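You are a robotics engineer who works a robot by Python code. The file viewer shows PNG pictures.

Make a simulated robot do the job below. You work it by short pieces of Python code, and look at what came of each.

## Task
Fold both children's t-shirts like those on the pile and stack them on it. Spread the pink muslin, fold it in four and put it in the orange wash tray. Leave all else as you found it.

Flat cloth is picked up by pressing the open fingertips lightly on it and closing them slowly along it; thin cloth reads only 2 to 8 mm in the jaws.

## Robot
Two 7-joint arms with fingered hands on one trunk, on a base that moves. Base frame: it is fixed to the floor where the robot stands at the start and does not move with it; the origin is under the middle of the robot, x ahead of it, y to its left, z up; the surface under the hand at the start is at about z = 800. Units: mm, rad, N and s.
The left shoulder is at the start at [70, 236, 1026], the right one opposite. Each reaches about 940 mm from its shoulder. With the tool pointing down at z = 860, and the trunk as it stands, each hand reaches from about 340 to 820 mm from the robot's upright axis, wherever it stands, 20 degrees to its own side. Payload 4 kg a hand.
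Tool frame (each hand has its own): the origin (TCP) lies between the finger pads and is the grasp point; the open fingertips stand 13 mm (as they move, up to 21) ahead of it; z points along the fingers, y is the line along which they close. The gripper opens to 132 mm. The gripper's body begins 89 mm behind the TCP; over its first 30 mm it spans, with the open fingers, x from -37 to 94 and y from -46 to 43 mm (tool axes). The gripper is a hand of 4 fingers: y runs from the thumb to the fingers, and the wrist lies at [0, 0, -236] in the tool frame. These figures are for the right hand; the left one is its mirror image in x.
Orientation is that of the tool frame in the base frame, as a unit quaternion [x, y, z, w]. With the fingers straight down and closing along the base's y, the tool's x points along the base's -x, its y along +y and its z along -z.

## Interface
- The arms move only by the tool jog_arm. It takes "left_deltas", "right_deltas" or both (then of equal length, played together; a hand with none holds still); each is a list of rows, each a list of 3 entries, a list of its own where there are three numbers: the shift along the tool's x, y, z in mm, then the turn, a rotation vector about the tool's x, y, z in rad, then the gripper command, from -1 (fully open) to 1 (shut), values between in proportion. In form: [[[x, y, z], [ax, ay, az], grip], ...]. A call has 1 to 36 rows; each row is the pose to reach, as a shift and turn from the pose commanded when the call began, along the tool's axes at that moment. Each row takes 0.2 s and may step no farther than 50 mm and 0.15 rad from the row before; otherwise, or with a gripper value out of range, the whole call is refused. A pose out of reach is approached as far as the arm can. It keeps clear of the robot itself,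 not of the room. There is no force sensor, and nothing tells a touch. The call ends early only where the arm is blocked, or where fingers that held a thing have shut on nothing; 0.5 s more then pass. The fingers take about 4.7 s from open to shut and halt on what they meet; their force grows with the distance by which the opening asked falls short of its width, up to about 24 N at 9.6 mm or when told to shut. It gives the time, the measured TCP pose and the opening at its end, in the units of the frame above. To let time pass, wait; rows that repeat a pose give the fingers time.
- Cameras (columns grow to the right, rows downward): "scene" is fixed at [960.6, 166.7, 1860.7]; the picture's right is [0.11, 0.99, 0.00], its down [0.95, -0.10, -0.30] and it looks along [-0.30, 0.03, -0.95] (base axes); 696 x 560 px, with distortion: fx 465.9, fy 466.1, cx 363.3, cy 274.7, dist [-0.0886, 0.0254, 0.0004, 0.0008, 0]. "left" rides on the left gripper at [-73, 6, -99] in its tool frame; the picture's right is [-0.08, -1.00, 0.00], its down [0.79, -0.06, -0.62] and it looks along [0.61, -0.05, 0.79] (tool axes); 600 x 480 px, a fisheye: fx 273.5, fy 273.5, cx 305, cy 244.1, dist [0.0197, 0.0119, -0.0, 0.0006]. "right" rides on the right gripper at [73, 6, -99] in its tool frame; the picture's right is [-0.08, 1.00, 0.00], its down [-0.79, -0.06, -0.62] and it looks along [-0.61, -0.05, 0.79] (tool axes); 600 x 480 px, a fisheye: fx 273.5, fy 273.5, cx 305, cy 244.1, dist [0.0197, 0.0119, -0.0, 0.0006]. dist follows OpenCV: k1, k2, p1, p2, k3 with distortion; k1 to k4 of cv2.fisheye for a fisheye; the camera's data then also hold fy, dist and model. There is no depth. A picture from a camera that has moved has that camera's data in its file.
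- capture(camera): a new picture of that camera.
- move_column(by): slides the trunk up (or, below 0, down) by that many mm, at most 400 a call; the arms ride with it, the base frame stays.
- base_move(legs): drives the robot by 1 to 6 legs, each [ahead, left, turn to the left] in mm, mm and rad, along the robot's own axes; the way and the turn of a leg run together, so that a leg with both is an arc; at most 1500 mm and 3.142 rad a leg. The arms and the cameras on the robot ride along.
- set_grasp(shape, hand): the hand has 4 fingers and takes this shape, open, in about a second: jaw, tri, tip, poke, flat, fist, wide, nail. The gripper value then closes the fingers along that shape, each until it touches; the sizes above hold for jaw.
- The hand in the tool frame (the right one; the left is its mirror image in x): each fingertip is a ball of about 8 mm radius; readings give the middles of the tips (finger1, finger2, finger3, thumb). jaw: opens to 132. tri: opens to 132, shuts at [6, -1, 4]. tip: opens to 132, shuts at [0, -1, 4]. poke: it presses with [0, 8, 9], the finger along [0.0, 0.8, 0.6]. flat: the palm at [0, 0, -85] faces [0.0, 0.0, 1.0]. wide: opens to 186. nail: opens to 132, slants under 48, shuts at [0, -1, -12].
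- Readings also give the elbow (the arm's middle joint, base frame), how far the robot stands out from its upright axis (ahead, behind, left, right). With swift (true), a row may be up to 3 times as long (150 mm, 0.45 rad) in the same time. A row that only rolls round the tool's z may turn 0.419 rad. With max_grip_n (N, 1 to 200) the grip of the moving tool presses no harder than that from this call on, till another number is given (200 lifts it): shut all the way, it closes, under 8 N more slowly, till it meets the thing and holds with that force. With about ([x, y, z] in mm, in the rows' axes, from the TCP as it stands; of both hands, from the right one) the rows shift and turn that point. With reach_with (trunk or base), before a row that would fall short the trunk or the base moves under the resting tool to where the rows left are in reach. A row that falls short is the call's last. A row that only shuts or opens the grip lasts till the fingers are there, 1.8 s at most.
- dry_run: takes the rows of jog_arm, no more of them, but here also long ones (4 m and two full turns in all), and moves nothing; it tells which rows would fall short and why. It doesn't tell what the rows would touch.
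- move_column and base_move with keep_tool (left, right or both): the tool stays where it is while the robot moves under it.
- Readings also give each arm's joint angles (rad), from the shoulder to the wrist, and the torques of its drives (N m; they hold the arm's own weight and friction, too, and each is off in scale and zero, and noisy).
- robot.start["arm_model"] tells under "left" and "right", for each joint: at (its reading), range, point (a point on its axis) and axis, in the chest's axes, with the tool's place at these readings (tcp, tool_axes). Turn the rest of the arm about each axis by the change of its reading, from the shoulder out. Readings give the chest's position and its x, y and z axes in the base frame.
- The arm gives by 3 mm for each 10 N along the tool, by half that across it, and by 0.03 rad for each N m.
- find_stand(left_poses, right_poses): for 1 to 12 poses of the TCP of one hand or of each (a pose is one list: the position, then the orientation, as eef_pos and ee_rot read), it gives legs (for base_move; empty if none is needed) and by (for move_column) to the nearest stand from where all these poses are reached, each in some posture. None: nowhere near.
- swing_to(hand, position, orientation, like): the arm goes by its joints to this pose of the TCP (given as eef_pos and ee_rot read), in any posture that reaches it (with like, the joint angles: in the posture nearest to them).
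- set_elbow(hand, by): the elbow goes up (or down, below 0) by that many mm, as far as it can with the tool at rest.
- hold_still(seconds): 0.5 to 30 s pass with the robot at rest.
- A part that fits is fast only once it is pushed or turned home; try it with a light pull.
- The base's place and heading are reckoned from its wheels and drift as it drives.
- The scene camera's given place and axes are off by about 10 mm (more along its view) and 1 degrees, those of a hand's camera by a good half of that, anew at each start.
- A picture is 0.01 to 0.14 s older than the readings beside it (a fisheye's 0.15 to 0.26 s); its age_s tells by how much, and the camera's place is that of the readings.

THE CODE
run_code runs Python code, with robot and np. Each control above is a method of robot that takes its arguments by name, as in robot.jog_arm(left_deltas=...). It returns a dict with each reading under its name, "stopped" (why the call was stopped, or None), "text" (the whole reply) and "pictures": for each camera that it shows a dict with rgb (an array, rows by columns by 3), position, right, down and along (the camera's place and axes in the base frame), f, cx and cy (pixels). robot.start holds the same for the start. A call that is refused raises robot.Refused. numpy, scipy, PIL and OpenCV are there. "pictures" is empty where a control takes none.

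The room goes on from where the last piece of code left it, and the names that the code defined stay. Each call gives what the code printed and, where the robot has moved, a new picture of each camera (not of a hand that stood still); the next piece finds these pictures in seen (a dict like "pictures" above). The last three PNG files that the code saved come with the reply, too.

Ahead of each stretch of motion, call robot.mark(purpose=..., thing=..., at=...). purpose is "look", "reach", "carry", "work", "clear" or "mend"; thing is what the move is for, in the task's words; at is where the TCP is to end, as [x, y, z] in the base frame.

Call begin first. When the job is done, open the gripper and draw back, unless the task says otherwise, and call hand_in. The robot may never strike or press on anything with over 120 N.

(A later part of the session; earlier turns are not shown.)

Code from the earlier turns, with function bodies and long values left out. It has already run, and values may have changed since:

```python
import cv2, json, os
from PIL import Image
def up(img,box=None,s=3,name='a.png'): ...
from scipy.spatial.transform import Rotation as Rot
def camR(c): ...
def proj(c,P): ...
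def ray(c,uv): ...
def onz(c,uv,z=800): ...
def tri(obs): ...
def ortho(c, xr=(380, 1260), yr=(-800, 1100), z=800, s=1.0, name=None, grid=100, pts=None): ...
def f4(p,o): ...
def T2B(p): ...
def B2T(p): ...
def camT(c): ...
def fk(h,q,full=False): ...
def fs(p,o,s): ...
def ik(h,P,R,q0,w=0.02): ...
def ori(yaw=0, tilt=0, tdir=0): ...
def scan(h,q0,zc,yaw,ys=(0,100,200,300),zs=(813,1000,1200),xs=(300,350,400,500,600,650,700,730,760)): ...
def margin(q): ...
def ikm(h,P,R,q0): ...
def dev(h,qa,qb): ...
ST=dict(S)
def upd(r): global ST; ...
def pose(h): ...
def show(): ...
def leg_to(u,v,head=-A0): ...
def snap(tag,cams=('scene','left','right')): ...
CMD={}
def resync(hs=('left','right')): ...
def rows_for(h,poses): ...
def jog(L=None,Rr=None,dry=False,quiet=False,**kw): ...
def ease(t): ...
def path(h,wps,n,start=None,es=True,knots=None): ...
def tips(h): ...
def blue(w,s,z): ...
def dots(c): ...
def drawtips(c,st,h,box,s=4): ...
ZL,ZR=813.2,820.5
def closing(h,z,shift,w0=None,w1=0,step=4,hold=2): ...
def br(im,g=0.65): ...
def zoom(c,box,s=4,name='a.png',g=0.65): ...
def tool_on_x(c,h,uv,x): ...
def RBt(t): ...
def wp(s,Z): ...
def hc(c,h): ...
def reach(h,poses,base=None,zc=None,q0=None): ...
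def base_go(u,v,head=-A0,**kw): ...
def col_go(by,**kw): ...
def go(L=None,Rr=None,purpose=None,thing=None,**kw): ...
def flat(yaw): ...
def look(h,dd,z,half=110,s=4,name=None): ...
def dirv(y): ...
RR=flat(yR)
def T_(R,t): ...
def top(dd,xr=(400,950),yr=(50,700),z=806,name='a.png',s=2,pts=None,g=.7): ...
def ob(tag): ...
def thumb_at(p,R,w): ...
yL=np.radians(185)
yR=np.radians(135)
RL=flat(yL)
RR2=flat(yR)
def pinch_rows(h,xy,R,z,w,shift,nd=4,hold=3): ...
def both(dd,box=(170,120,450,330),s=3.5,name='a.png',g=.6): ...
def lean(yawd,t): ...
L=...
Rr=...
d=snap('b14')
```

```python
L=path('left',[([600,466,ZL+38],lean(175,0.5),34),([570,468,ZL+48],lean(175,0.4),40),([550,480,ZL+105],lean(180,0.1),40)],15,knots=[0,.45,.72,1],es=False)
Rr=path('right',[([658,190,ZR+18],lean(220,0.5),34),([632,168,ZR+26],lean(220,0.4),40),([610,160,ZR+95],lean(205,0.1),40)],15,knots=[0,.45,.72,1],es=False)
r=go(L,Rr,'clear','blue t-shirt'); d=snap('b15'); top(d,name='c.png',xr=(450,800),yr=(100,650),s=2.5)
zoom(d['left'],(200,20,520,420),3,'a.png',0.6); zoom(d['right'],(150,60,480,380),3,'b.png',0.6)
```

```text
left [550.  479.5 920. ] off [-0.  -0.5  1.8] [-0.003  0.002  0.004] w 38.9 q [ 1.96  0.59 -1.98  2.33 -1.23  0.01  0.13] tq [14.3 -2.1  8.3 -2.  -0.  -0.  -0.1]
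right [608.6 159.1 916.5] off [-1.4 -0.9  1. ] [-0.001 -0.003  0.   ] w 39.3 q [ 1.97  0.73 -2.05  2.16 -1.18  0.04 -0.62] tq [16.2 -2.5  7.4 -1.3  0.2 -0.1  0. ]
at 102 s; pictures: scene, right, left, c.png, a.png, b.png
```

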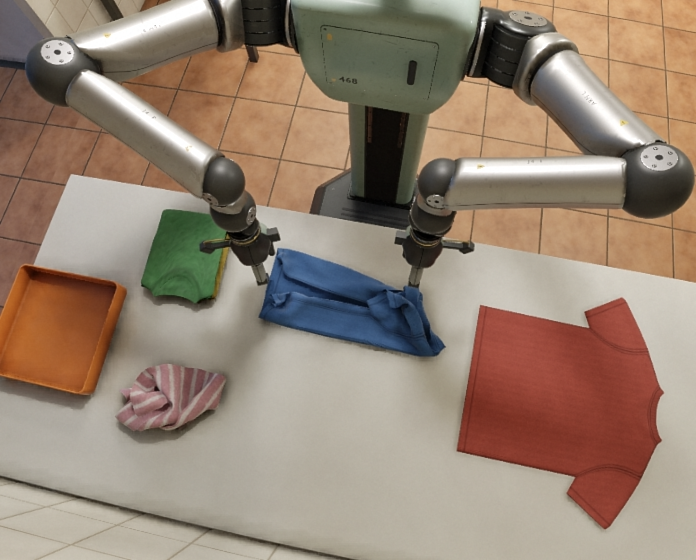

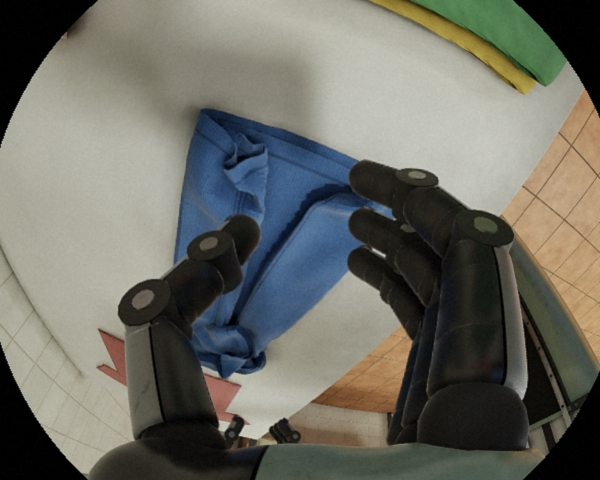

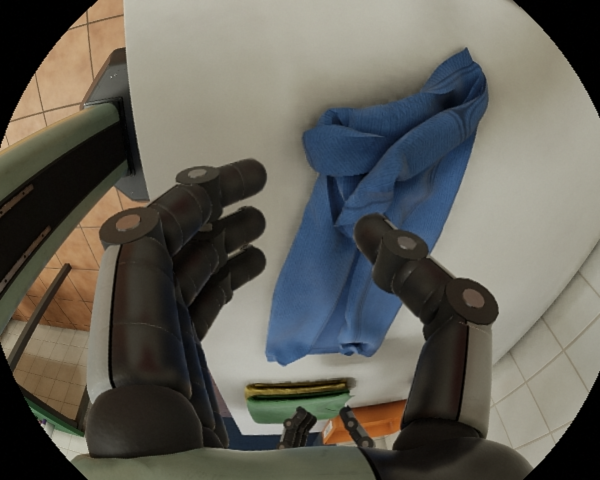

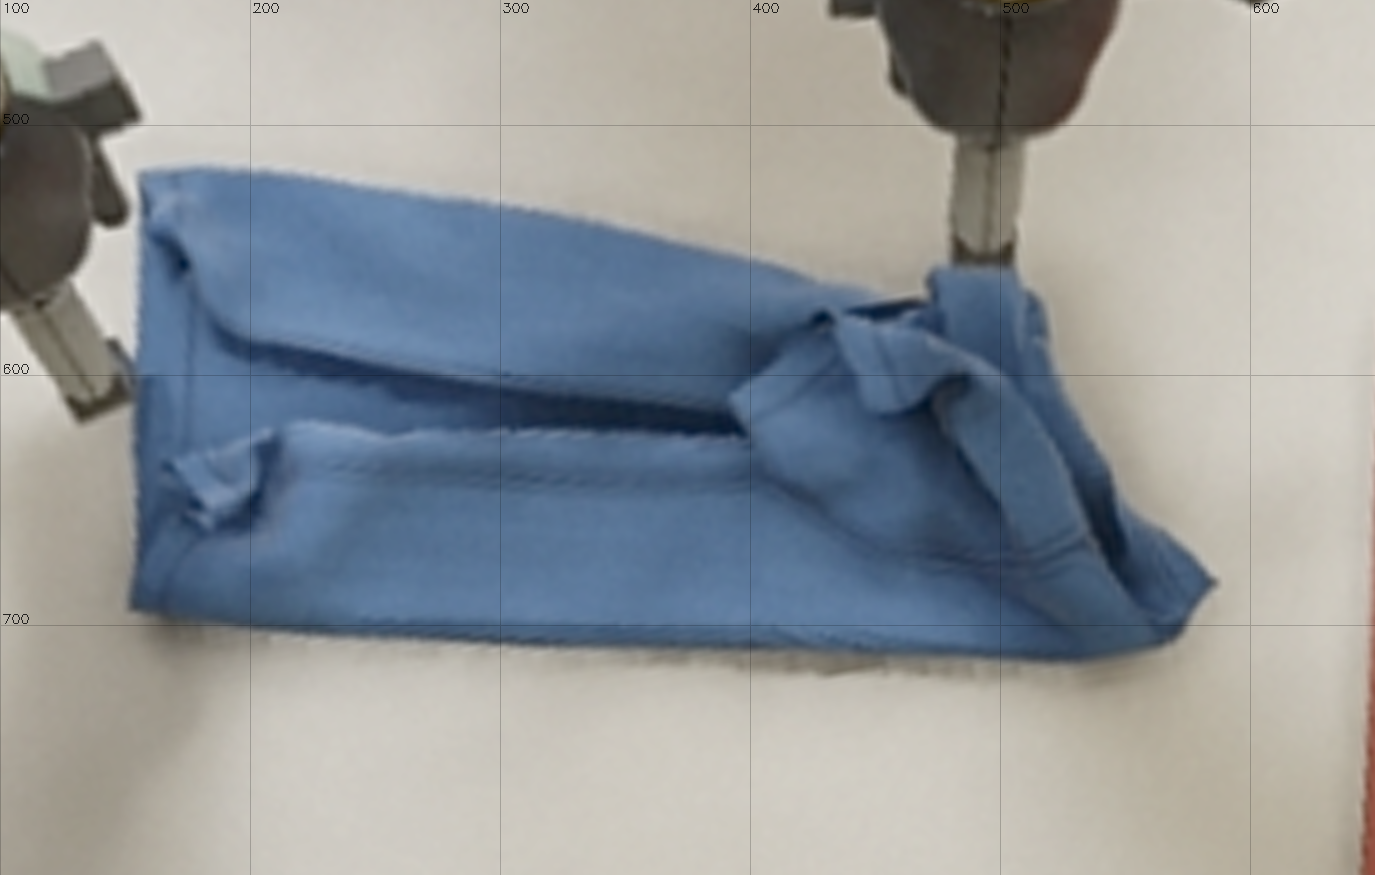

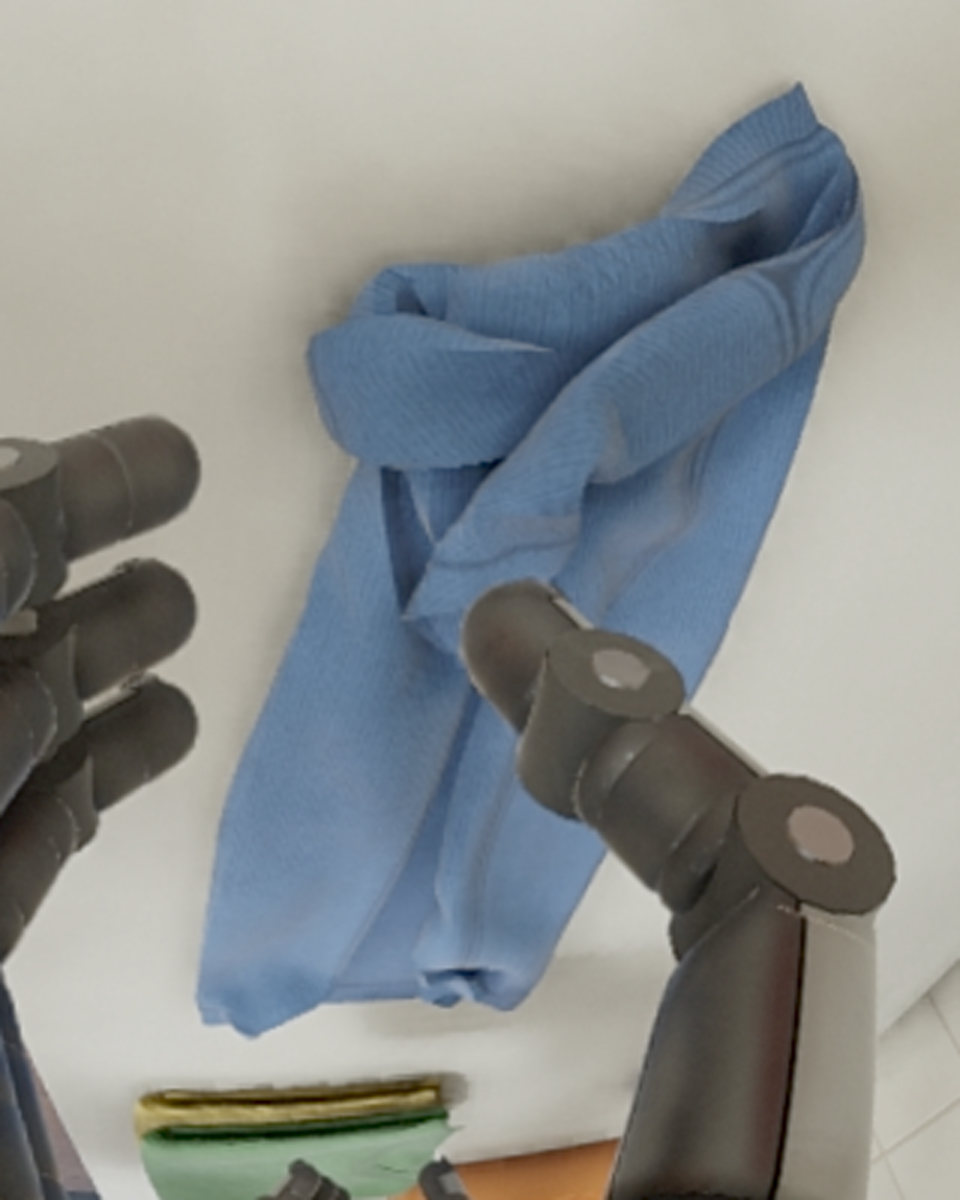

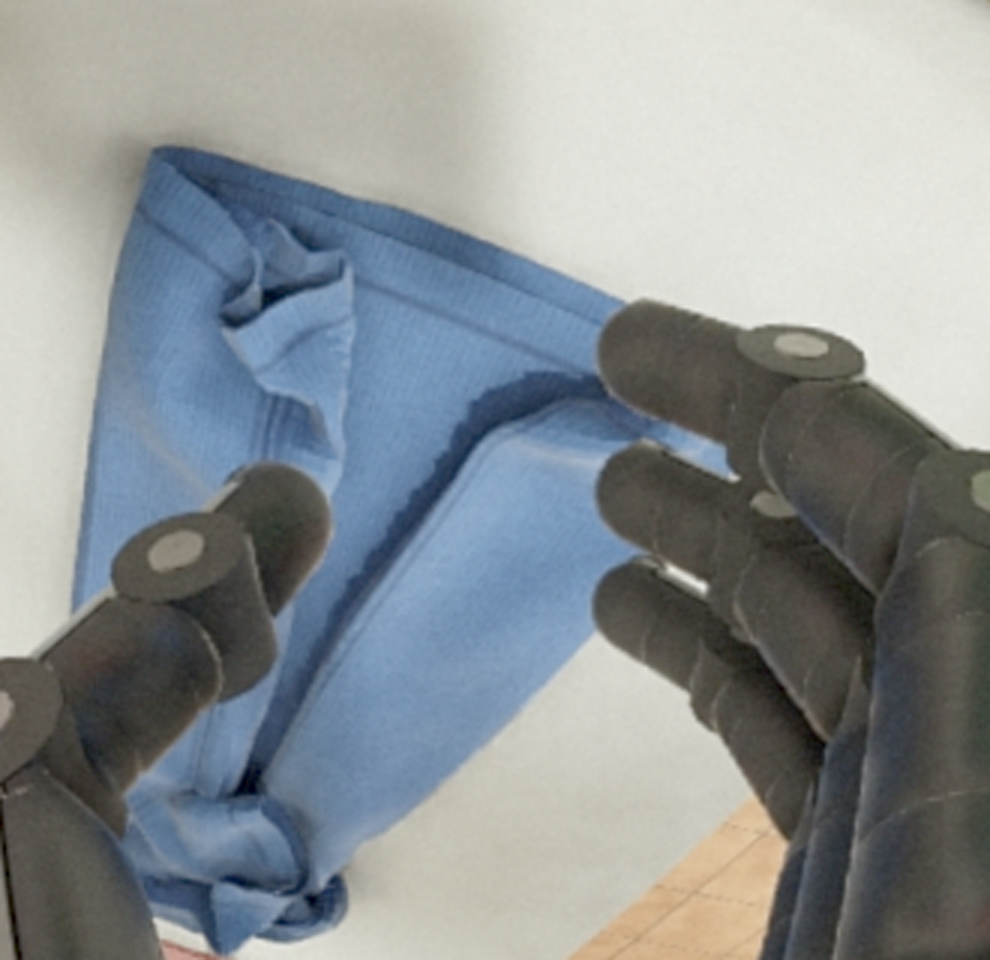

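```python
def O(yawd,tu=0,tv=0):
    # yaw in degrees; the wrist leans by tu toward +u and by tv toward +v
    return Rot.from_rotvec([-tv,tu,0]).as_matrix()@ori(np.radians(yawd))
print(O(90,0.2,0)[:,2],O(90,0,0.2)[:,2])
def reach2(L,Rr,base,zc=None):
    zc=zc or ST['chest position'][2]; qs={h:np.array(ST[h+'_joint angles']) for h in('left','right')}
    for pl,pr in zip(L,Rr):
        seg={}; s=''
        for h,p in(('left',pl),('right',pr)):
            qs[h],e=ikm(h,np.array(p[0])-np.r_[base,zc],p[1],qs[h]); P,R,pts,_=fk(h,qs[h],True)
            seg[h]=np.vstack([np.linspace(a,b,8) for a,b in((pts[1],pts[3]),(pts[3],pts[4]),(pts[4],pts[5]),(pts[5],P-R[:,2]*60))]); s+=' %s e%.1f m%.2f j7 %.1f'%(h,e,margin(qs[h]),qs[h][6])
        print(s,'gap',np.linalg.norm(seg['left'][:,None]-seg['right'][None],axis=2).min().round(0))
Lp=[([672,195,ZL],O(100,0,-.03)),([688,380,ZL+170],O(95,0.05,0.1)),([704,554,ZL+40],O(90,0.1,0.3))]
Rp=[([545,195,ZR],O(80,0,-.03)),([562,380,ZR+170],O(90,-.05,0.1)),([580,554,ZR+40],O(95,-.1,0.3))]
for b in[(148,343),(170,380),(185,400)]: print(b); reach2(Lp,Rp,b)
```

```text
[-0.19866933  0.         -0.98006658] [ 0.         -0.19866933 -0.98006658]
(148, 343)
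 left e0.4 m0.02 j7 -1.8 right e0.0 m0.34 j7 1.7 gap 99.0
 left e0.0 m0.40 j7 -1.7 right e0.0 m0.37 j7 1.9 gap 123.0
 left e0.0 m0.42 j7 -2.3 right e75.3 m0.02 j7 1.5 gap 151.0
(170, 380)
 left e15.0 m0.02 j7 -1.8 right e0.0 m0.27 j7 1.6 gap 114.0
 left e0.0 m0.41 j7 -1.6 right e0.0 m0.38 j7 1.9 gap 127.0
 left e0.0 m0.43 j7 -2.2 right e51.7 m0.02 j7 1.6 gap 141.0
(185, 400)
 left e23.5 m0.02 j7 -1.7 right e0.0 m0.22 j7 1.6 gap 118.0
 left e0.0 m0.42 j7 -1.5 right e0.0 m0.38 j7 2.0 gap 130.0
 left e0.0 m0.43 j7 -2.1 right e39.6 m0.02 j7 1.7 gap 138.0
at 102 s; pictures: none, as the robot has not moved
```

```python
robot.mark(purpose='reach',thing='blue t-shirt',at=T2B([545,195,ZR]).tolist())
base_go(155,295)
RL=O(100,0.0,-0.04); RR=O(80,-0.0,-0.04)
print(RL[:,1],RR[:,1])
L=path('left',[([650,330,ZL+100],O(135),38),([673,215,ZL+60],O(103,0,-.04),36),([673,192,ZL+28],RL,36)],22)
Rr=path('right',[([560,160,ZR+85],O(135),38),([543,188,ZR+55],O(88,0,-.04),36),([543,192,ZR+28],RR,36)],22,knots=[0,.45,.85,1])
r=go(L,Rr,'reach','blue t-shirt'); d=snap('b16'); 
look('left',d,ZL-11,name='a.png'); look('right',d,ZR-11,name='b.png')
```

```text
base [154.5 291.7   0. ] 0.006
[-0.17364818  0.98402001  0.03938181] [0.17364818 0.98402001 0.03938181]
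Traceback (most recent call last):
  File "code49", line 8, in <module>
    r=go(L,Rr,'reach','blue t-shirt'); d=snap('b16');
  File "code30", line 19, in go
    return jog(L,Rr,**kw)
  File "code15", line 20, in jog
    r=upd(robot.jog_arm(**a,**kw))
          ~~~~~~~~~~~~~^^^^^^^^^^
Refused: row 8 steps farther than a row can; nothing moved
at 104 s; pictures: scene, right, left
```

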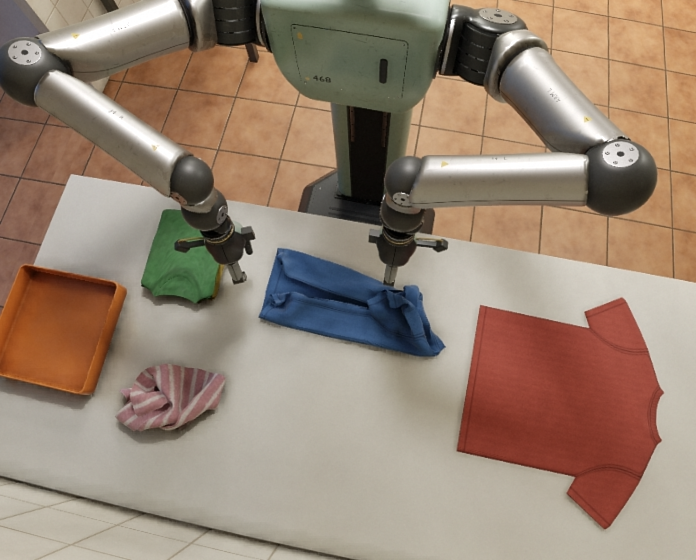

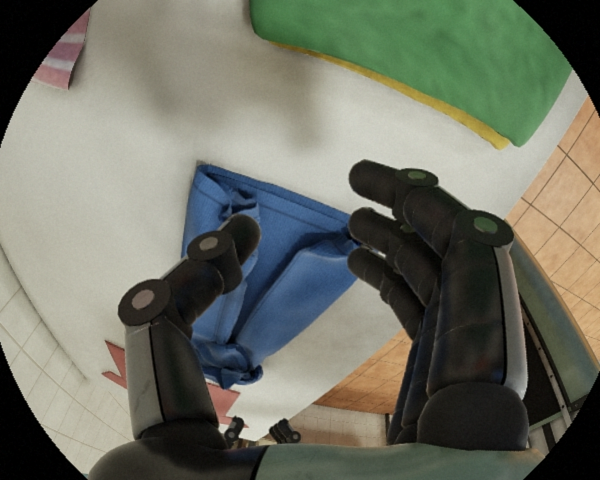

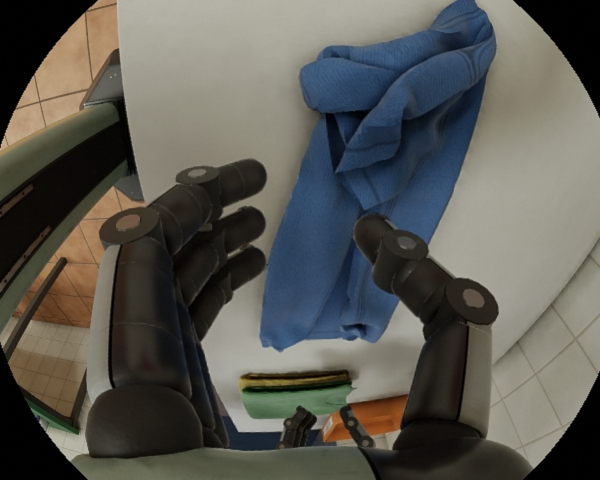

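```python
def chk(h,ps):
    a=[CMD[h]]+[p[:2] for p in ps]
    return round(max(np.linalg.norm(np.array(a[i+1][0])-a[i][0]) for i in range(len(ps))),1),round(max(Rot.from_matrix(a[i+1][1]@a[i][1].T).magnitude() for i in range(len(ps))),3)
L=path('left',[([650,330,ZL+100],O(135),38),([673,215,ZL+60],O(103,0,-.04),36),([673,192,ZL+28],RL,36)],23)
Rr=path('right',[([560,160,ZR+85],O(135),38),([543,188,ZR+55],O(88,0,-.04),36),([543,192,ZR+28],RR,36)],23,knots=[0,.53,.88,1])
print(chk('left',L),chk('right',Rr))
r=go(L,Rr,'reach','blue t-shirt'); d=snap('b16'); 
look('left',d,ZL-11,name='a.png'); look('right',d,ZR-11,name='b.png')
```

```text
(np.float64(17.5), 0.091) (np.float64(7.6), 0.134)
left [673.5 192.2 843.9] off [0.5 0.2 2.7] [-0.003  0.007  0.007] w 36.0 q [ 1.77 -0.24 -2.13  1.24 -1.09  0.37 -1.44] tq [19.6  2.1  7.9 -3.9 -0.1  0.2 -0.1]
right [541.3 191.4 850.5] off [-1.7 -0.6  2. ] [-0.004 -0.004  0.   ] w 36.3 q [ 1.74  0.49 -1.99  2.2  -1.18 -0.08  1.83] tq [17.  -0.1  7.5  0.9  0.1  0.2 -0. ]
at 109 s; pictures: scene, right, left, a.png, b.png
```

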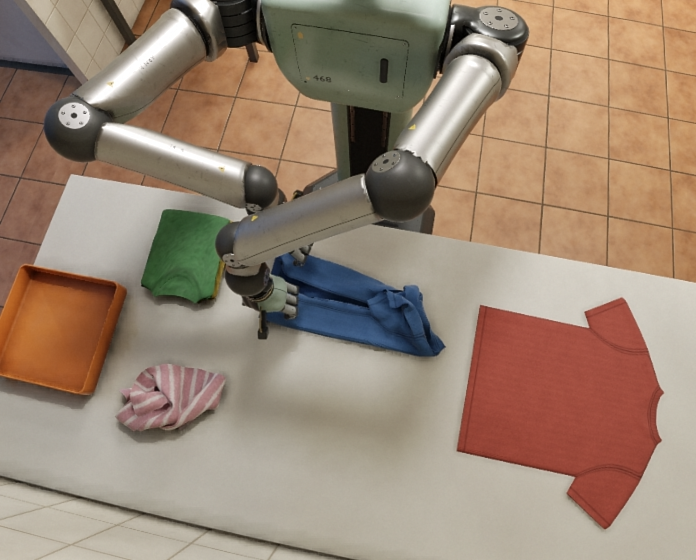

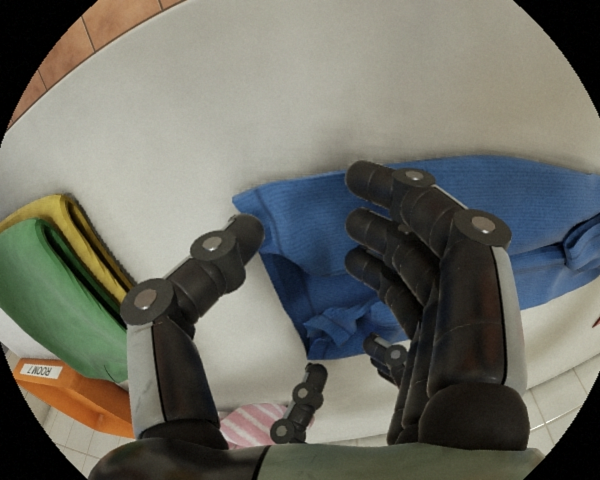

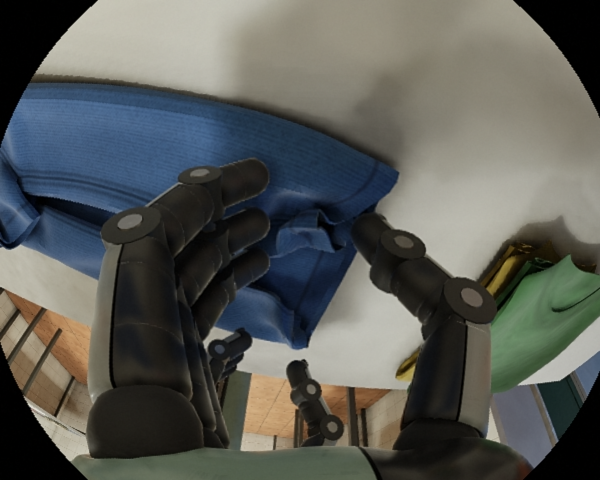

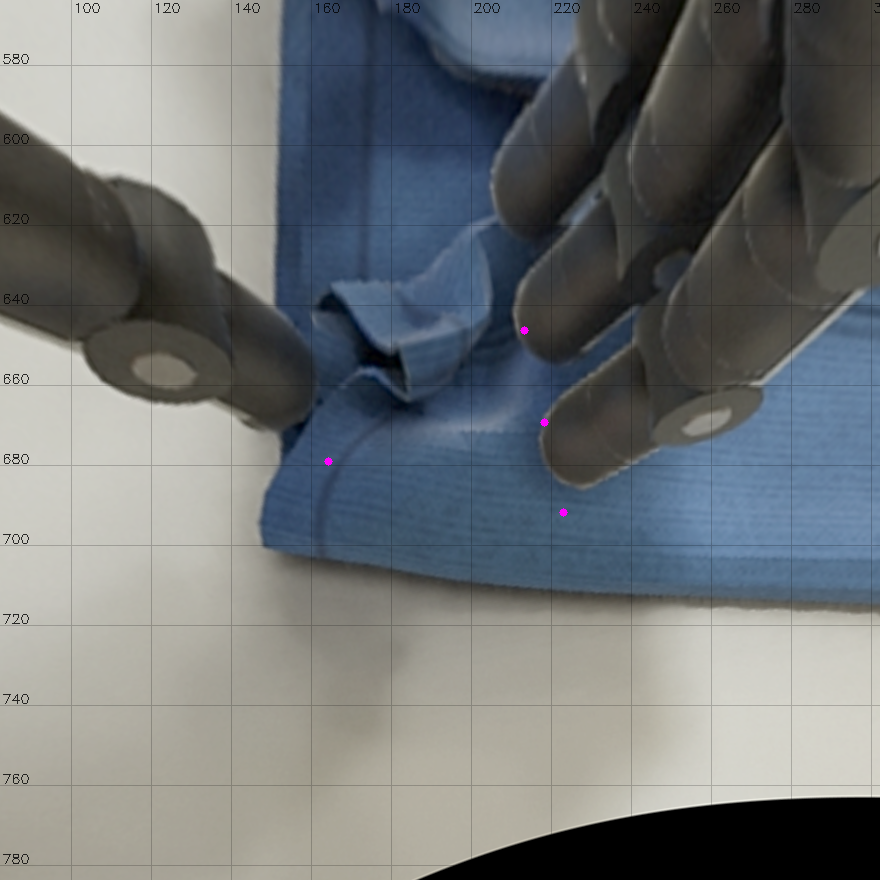

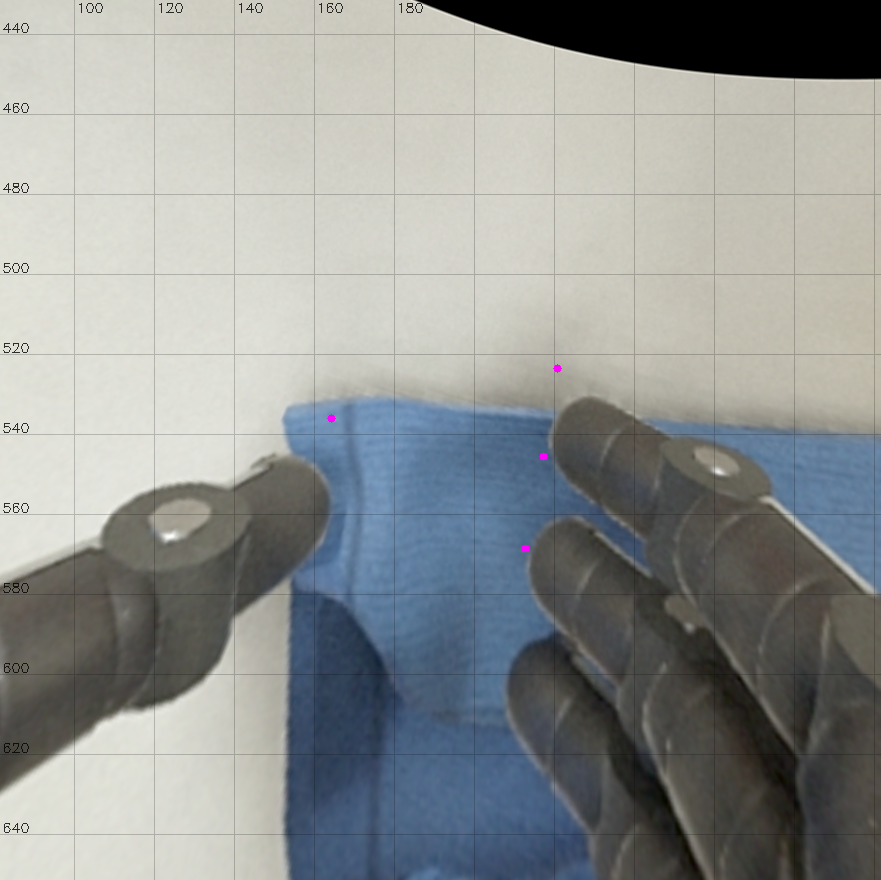

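```python
r=go(path('left',[([675.5,187,ZL-3.2],RL,36)],5),path('right',[([550,188,ZR-2.8],RR,36)],5)); print(tips('left'),tips('right'))
```

```text
left [676.1 186.2 814.6] off [ 0.6 -0.8  4.6] [-0.006  0.004  0.007] w 36.3 q [ 1.62 -0.24 -2.02  1.12 -1.2   0.24 -1.57] tq [15.9 -0.2  6.2 -2.8  0.  -0.2 -0.2]
right [548.9 188.5 820.8] off [-1.1  0.5  3.1] [-0.004 -0.004  0.   ] w 36.3 q [ 1.69  0.49 -2.02  2.14 -1.14 -0.13  1.77] tq [15.1 -0.4  5.5  0.2  0.  -0.4  0. ]
[[-23.4  27.    5. ]
 [ -0.4  26.3   5. ]
 [ 23.2  25.6   5.3]
 [ -0.7 -26.6   3.5]] [[ 22.6  25.6   4.9]
 [  0.5  25.9   5.5]
 [-22.7  25.3   4.9]
 [  0.3 -27.4   3.7]]
at 111 s; pictures: scene, right, left
```

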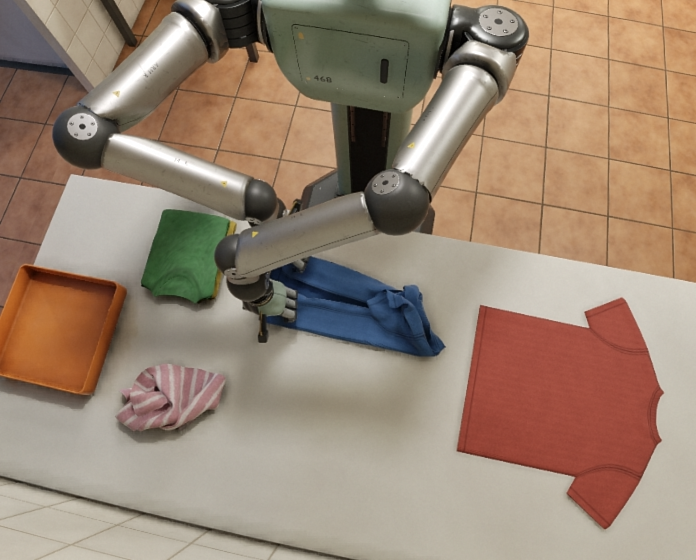

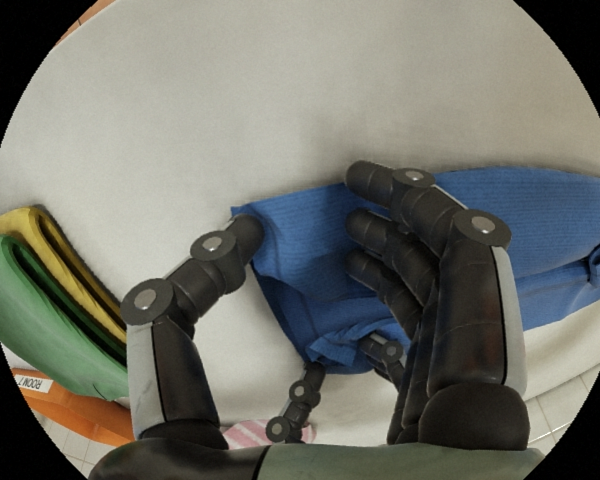

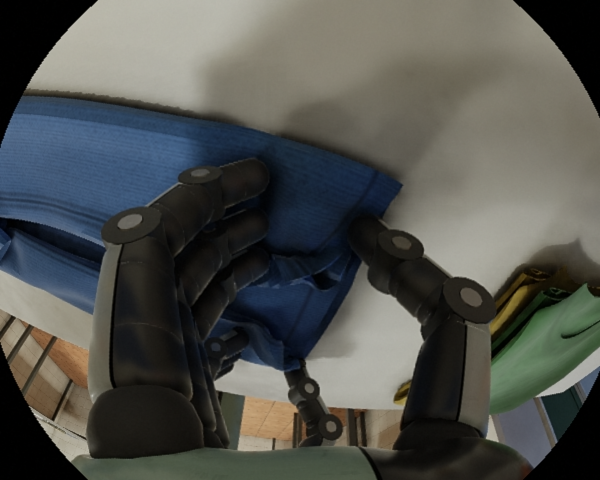

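```python
r=go(closing('left',ZL-3.4,dirv(np.radians(100))*15,hold=3),closing('right',ZR-3.8,dirv(np.radians(80))*15,hold=3)); print(tips('left'),tips('right')); d=snap('b17'); both(d)
```

```text
left [673.3 200.5 813.1] off [ 0.4 -1.3  3.3] [-0.002  0.005  0.005] w 11.2 q [ 1.63 -0.2  -2.01  1.18 -1.2   0.22 -1.56] tq [17.7  0.7  7.2 -3.1 -0.4 -0.1 -0.1]
right [551.5 202.  820. ] off [-1.1 -0.8  3.3] [-0.004 -0.004  0.   ] w 7.9 q [ 1.68  0.45 -2.01  2.12 -1.15 -0.12  1.79] tq [15.9 -0.9  6.4  1.   0.4  0.2 -0. ]
[[-23.3   8.1   2.7]
 [ -0.4  12.4   3.3]
 [ 22.9   9.3   3.2]
 [ -0.6  -8.4  -0.3]] [[ 23.1   6.2   3.2]
 [  0.   10.4   3.9]
 [-22.3   5.9   2.7]
 [  0.   -6.8  -0.2]]
at 114 s; pictures: scene, right, left, a.png
```

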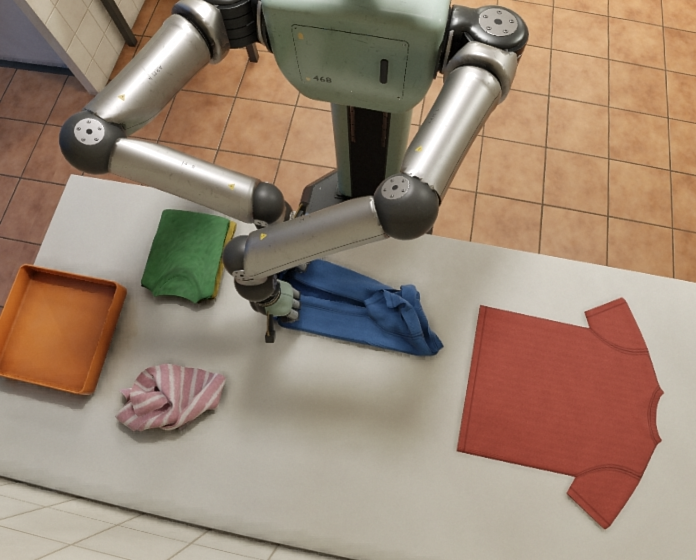

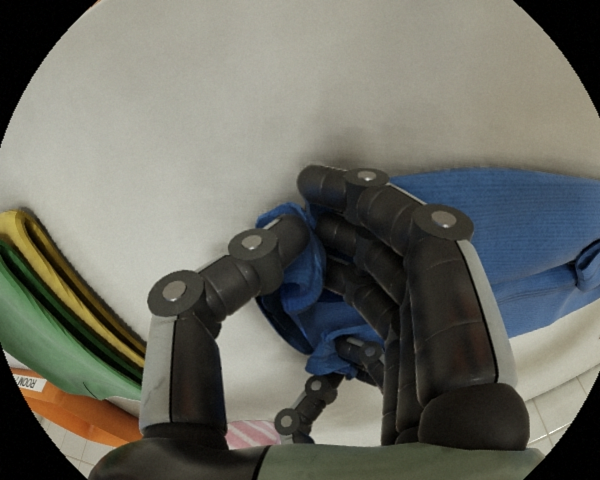

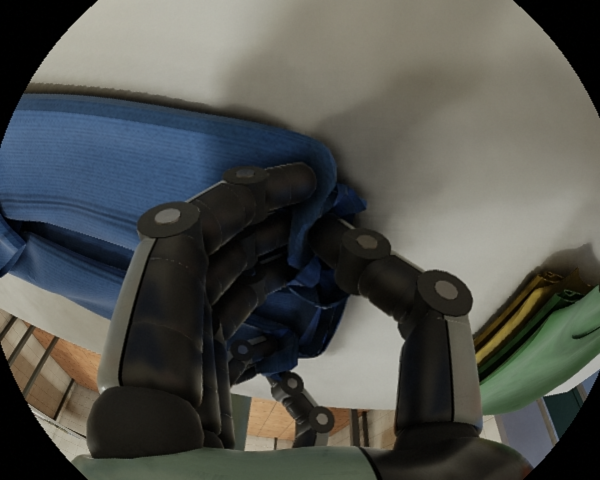

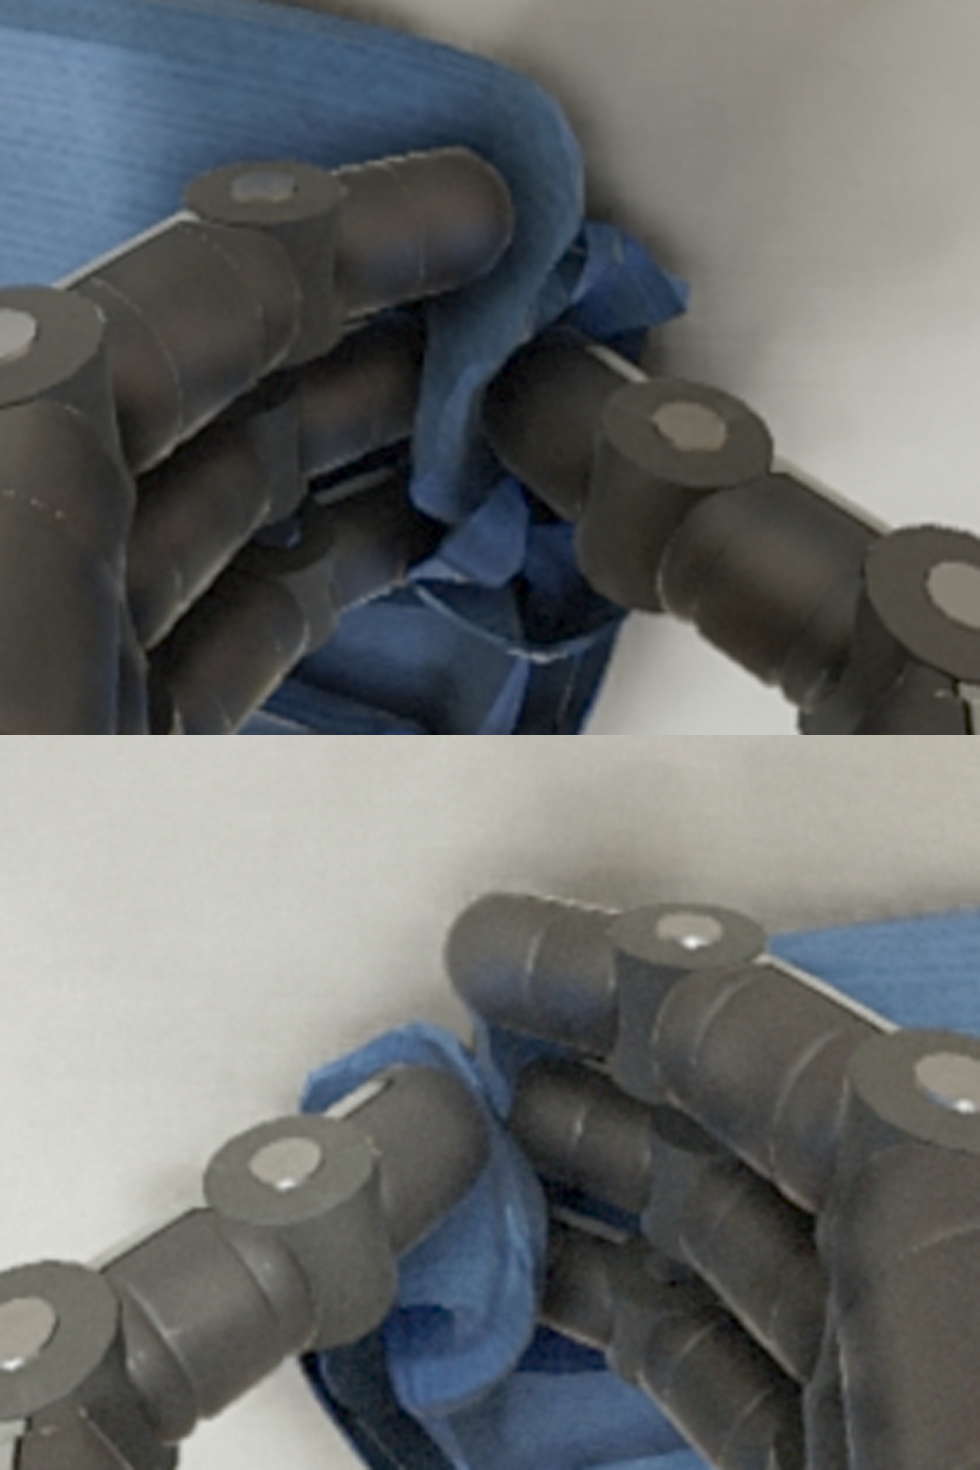

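```python
L=path('left',[([675,215,ZL+55],O(99,0.02,0),0),([680,258,ZL+115],O(97,0.04,0.03),0),([687,312,ZL+150],O(95,0.05,0.06),0)],12)
Rr=path('right',[([552,217,ZR+55],O(81,-.02,0),0),([557,263,ZR+115],O(84,-.04,0.03),0),([563,320,ZR+150],O(87,-.05,0.06),0)],12)
r=go(L,Rr,'work','blue t-shirt'); print(tips('left'),tips('right')); d=snap('b18')
```

```text
left [687.3 313.1 965.2] off [0.3 1.1 2. ] [-0.004  0.007  0.008] w 4.6 q [ 1.93  0.22 -1.92  1.57 -1.25  0.42 -1.69] tq [19.5  0.6  9.8 -4.2  0.1  0.1 -0.1]
right [560.6 319.7 971.6] off [-2.4 -0.3  1.1] [-0.    -0.001  0.001] w 5.3 q [ 2.06  0.06 -1.85  1.97 -1.23  0.32  1.94] tq [16.4  2.9  7.4 -2.5 -0.   0.1  0. ]
[[-24.1   5.3   3.7]
 [ -0.4  14.    6. ]
 [ 22.5   5.9   2.7]
 [  0.6  -6.    1.2]] [[ 23.4   3.8   2.3]
 [  0.5  11.7   4.8]
 [-23.2   3.5   2.3]
 [  0.1  -5.3   1.4]]
at 118 s; pictures: scene, right, left
```

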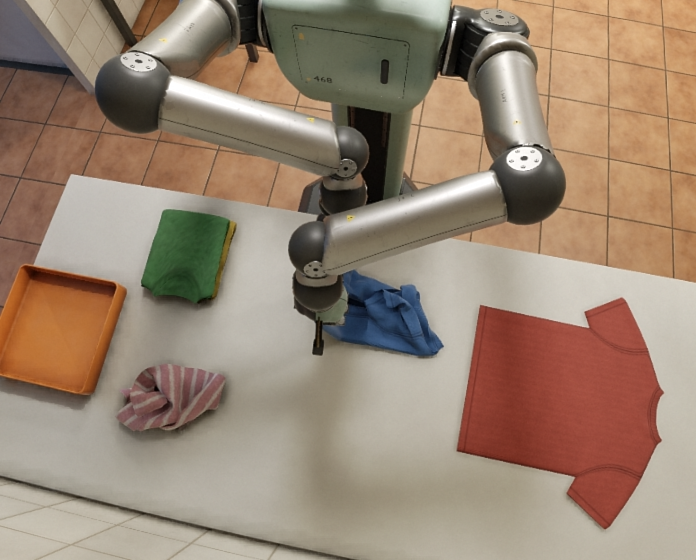

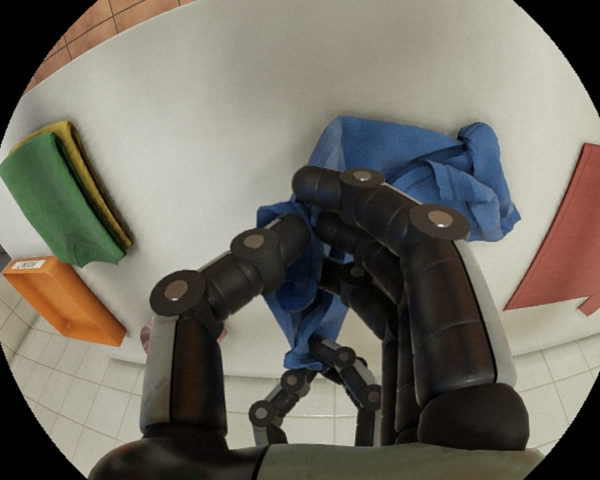

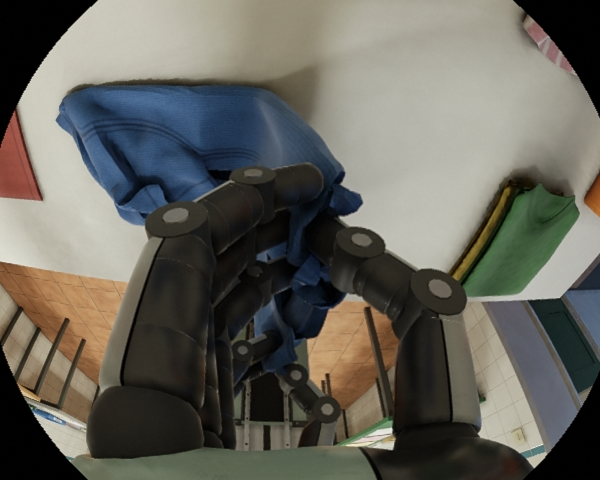

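```python
robot.mark(purpose='work',thing='blue t-shirt',at=T2B([582,548,ZR+45]).tolist())
base_go(163,450)
print(CMD['left'][0],CMD['right'][0])
L=path('left',[([700,520,ZL+105],O(92,0.08,0.22),0),([703,546,ZL+45],O(90,0.1,0.36),0)],9)
Rr=path('right',[([577,522,ZR+105],O(90,-.08,0.22),0),([580,548,ZR+50],O(92,-.1,0.36),0)],9)
r=go(L,Rr,'work','blue t-shirt'); d=snap('b19'); top(d,name='c.png',xr=(450,800),yr=(250,700),s=2.5)
```

```text
base [163.8 449.4   0. ] -0.01
[696.64615926 464.62592051 962.5       ] [573.13984602 474.12801018 970.3       ]
right hand would fall short: row 8, 9 (row 8: the arm would meet the robot's body; short by 12.0 mm and 0.035 rad; no clear posture reaches the last pose from here; it does with the base 71.0 mm ahead and 71.0 to the left; it does with the tool turned by [0.227, 0.122, -0.052] rad about the base axes; with reach_with the robot looks for a place from which the rows are in reach)
left fingertips at the last pose, as now bent (base frame): [[850.0, 321.0, 853.0], [830.0, 335.0, 849.0], [807.0, 335.0, 857.0], [826.0, 318.0, 861.0]]
right fingertips at the last pose, as now bent (base frame): [[688.0, 369.0, 866.0], [712.0, 369.0, 863.0], [733.0, 358.0, 871.0], [708.0, 355.0, 873.0]]
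Traceback (most recent call last):
  File "code54", line 7, in <module>
    r=go(L,Rr,'work','blue t-shirt'); d=snap('b19'); top(d,name='c.png',xr=(450,800),yr=(250,700),s=2.5)
  File "code30", line 17, in go
    if 'every row is in reach' not in r['text']: print(r['text']); raise RuntimeError('not in reach')
                                                                   ^^^^^^^^^^^^^^^^^^^^^^^^^^^^^^^^^^
RuntimeError: not in reach
at 120 s; pictures: scene, right, left
```

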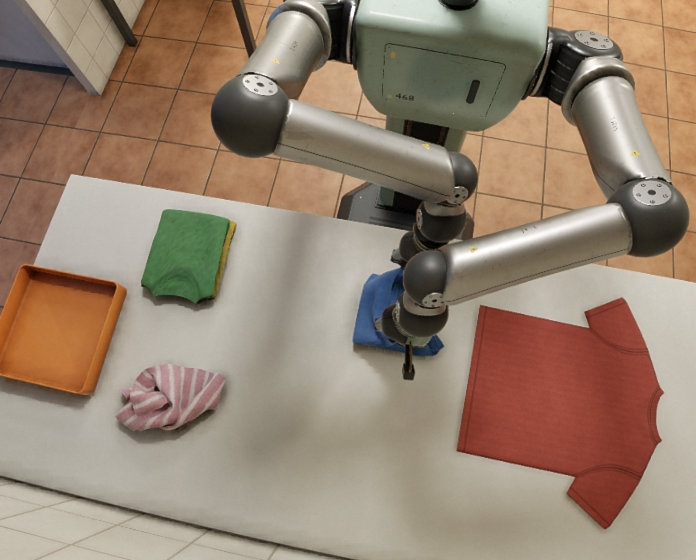

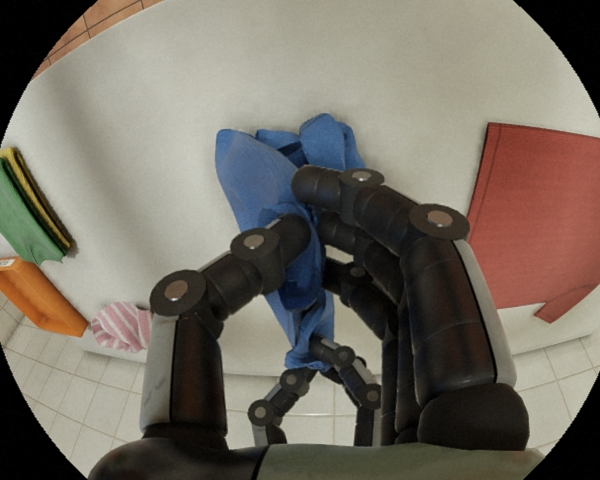

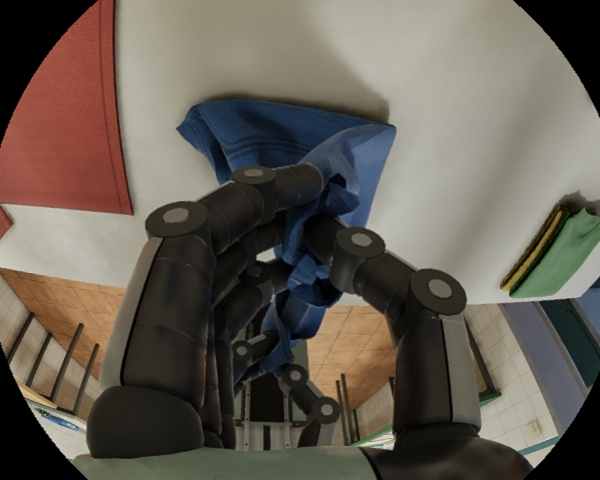

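```python
L=path('left',[([700,517,ZL+105],O(92,0.08,0.22),0),([702,542,ZL+42],O(90,0.1,0.36),0)],9)
Rr=path('right',[([577,519,ZR+105],O(90,-.03,0.1),0),([580,542,ZR+48],O(92,0.0,0.13),0)],9)
r=go(L,Rr,'work','blue t-shirt'); d=snap('b19'); top(d,name='c.png',xr=(450,800),yr=(250,700),s=2.5)
```

```text
left [701.  542.7 856.6] off [-1.   0.7  1.4] [-0.005  0.004  0.003] w 4.3 q [ 1.69  0.59 -1.98  1.65 -0.94  0.33 -2.02] tq [19.8 -1.2 10.3 -1.7  0.6  0.3 -0.1]
right [578.  541.2 869.3] off [-2.  -0.8  0.8] [ 0.005 -0.004  0.   ] w 5.0 q [ 1.87 -0.24 -2.01  1.62 -1.17  0.3   1.79] tq [17.3  2.8  7.3 -2.3 -0.3  0.2 -0. ]
at 125 s; pictures: scene, right, left, c.png
```

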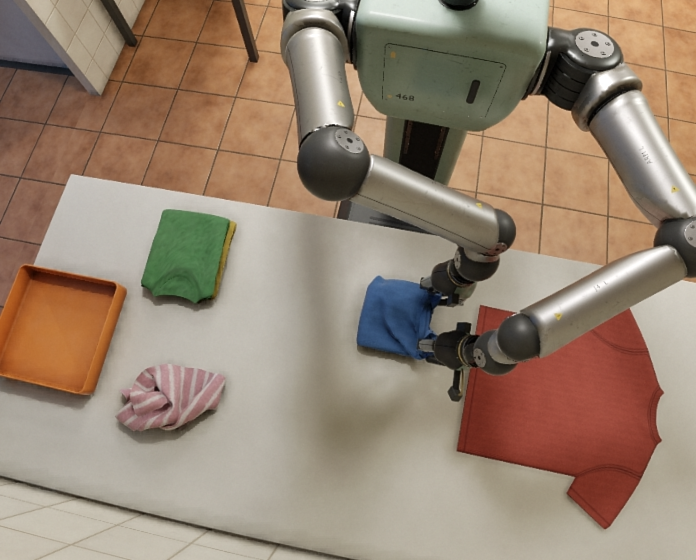

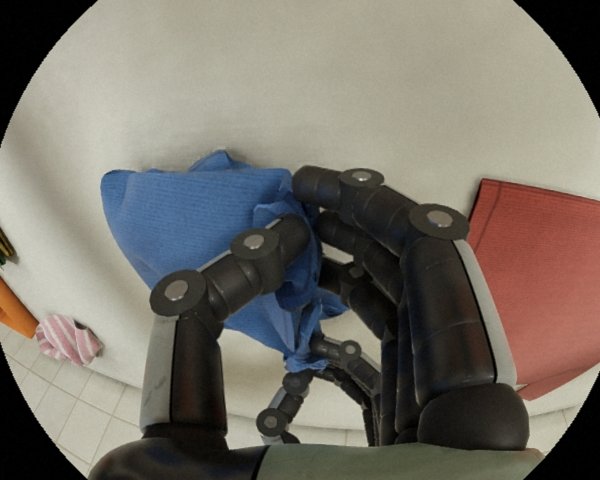

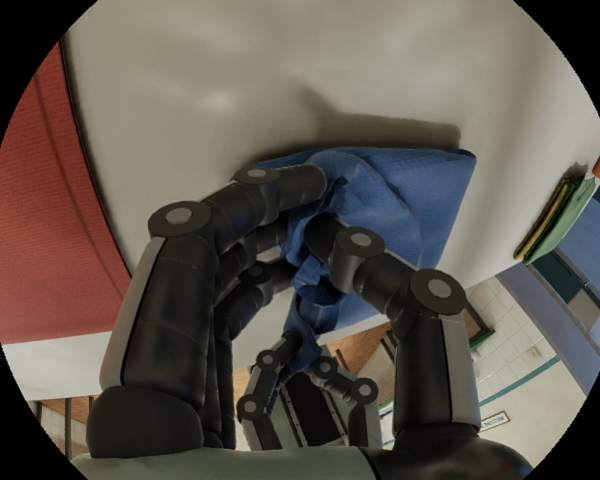

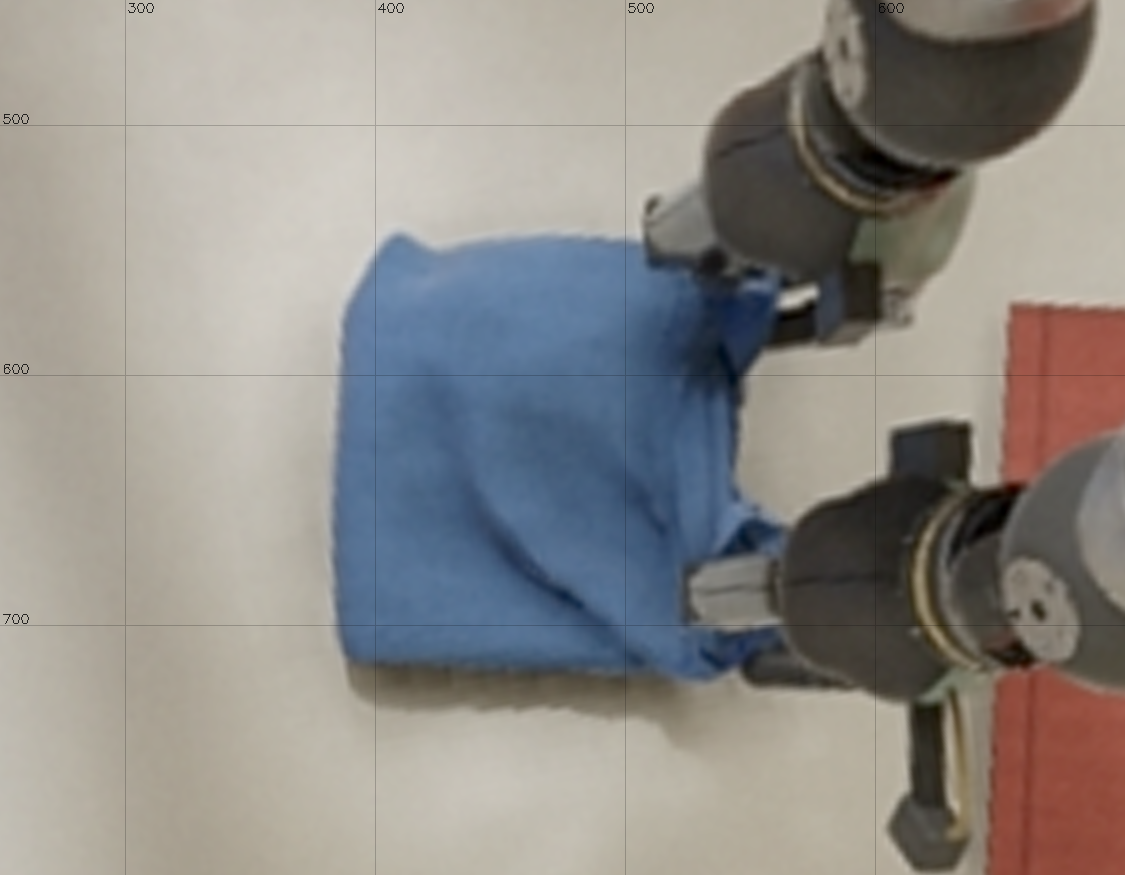

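```python
RL=O(90,0.04,-0.17); RR=O(90,-0.04,-0.17)
L=path('left',[([702,550,ZL+36],O(90,0.1,0.36),34),([702,566,ZL+52],O(90,0.1,0.3),40),([700,530,ZL+105],O(90,0.08,0.15),40),([697,425,ZL+90],O(90,0.05,-.12),40),([696,408,ZL+45],RL,40)],23,knots=[0,.28,.42,.58,.85,1],es=False)
Rr=path('right',[([580,550,ZR+42],O(92,0,0.1),34),([580,560,ZR+60],O(92,0,0.05),40),([580,525,ZR+108],O(91,-.02,0.0),40),([580,425,ZR+90],O(90,-.04,-.12),40),([580,408,ZR+45],RR,40)],23,knots=[0,.28,.42,.58,.85,1],es=False)
r=go(L[:10],Rr[:10],'clear','blue t-shirt',quiet=True)
r=go(L[10:],Rr[10:],'reach','blue t-shirt'); d=snap('b20')
look('left',d,ZL-13+12,name='a.png'); look('right',d,ZR-13+12,name='b.png'); top(d,name='c.png',xr=(450,800),yr=(250,700),s=2.5)
```

```text
left [695.8 408.3 860.3] off [-0.2  0.3  2.1] [-0.005  0.01   0.003] w 38.6 q [ 1.8  -0.2  -2.14  1.22 -1.23  0.44 -1.74] tq [19.6  1.8  7.6 -4.3 -0.4  0.2 -0.1]
right [578.  407.7 866.6] off [-2.  -0.3  1.1] [-0.001 -0.007  0.001] w 39.3 q [ 1.84  0.4  -2.05  2.14 -0.97 -0.04  1.66] tq [18.1  0.4  7.6 -0.2  0.3  0.   0. ]
at 131 s; pictures: scene, right, left, a.png, b.png, c.png
```

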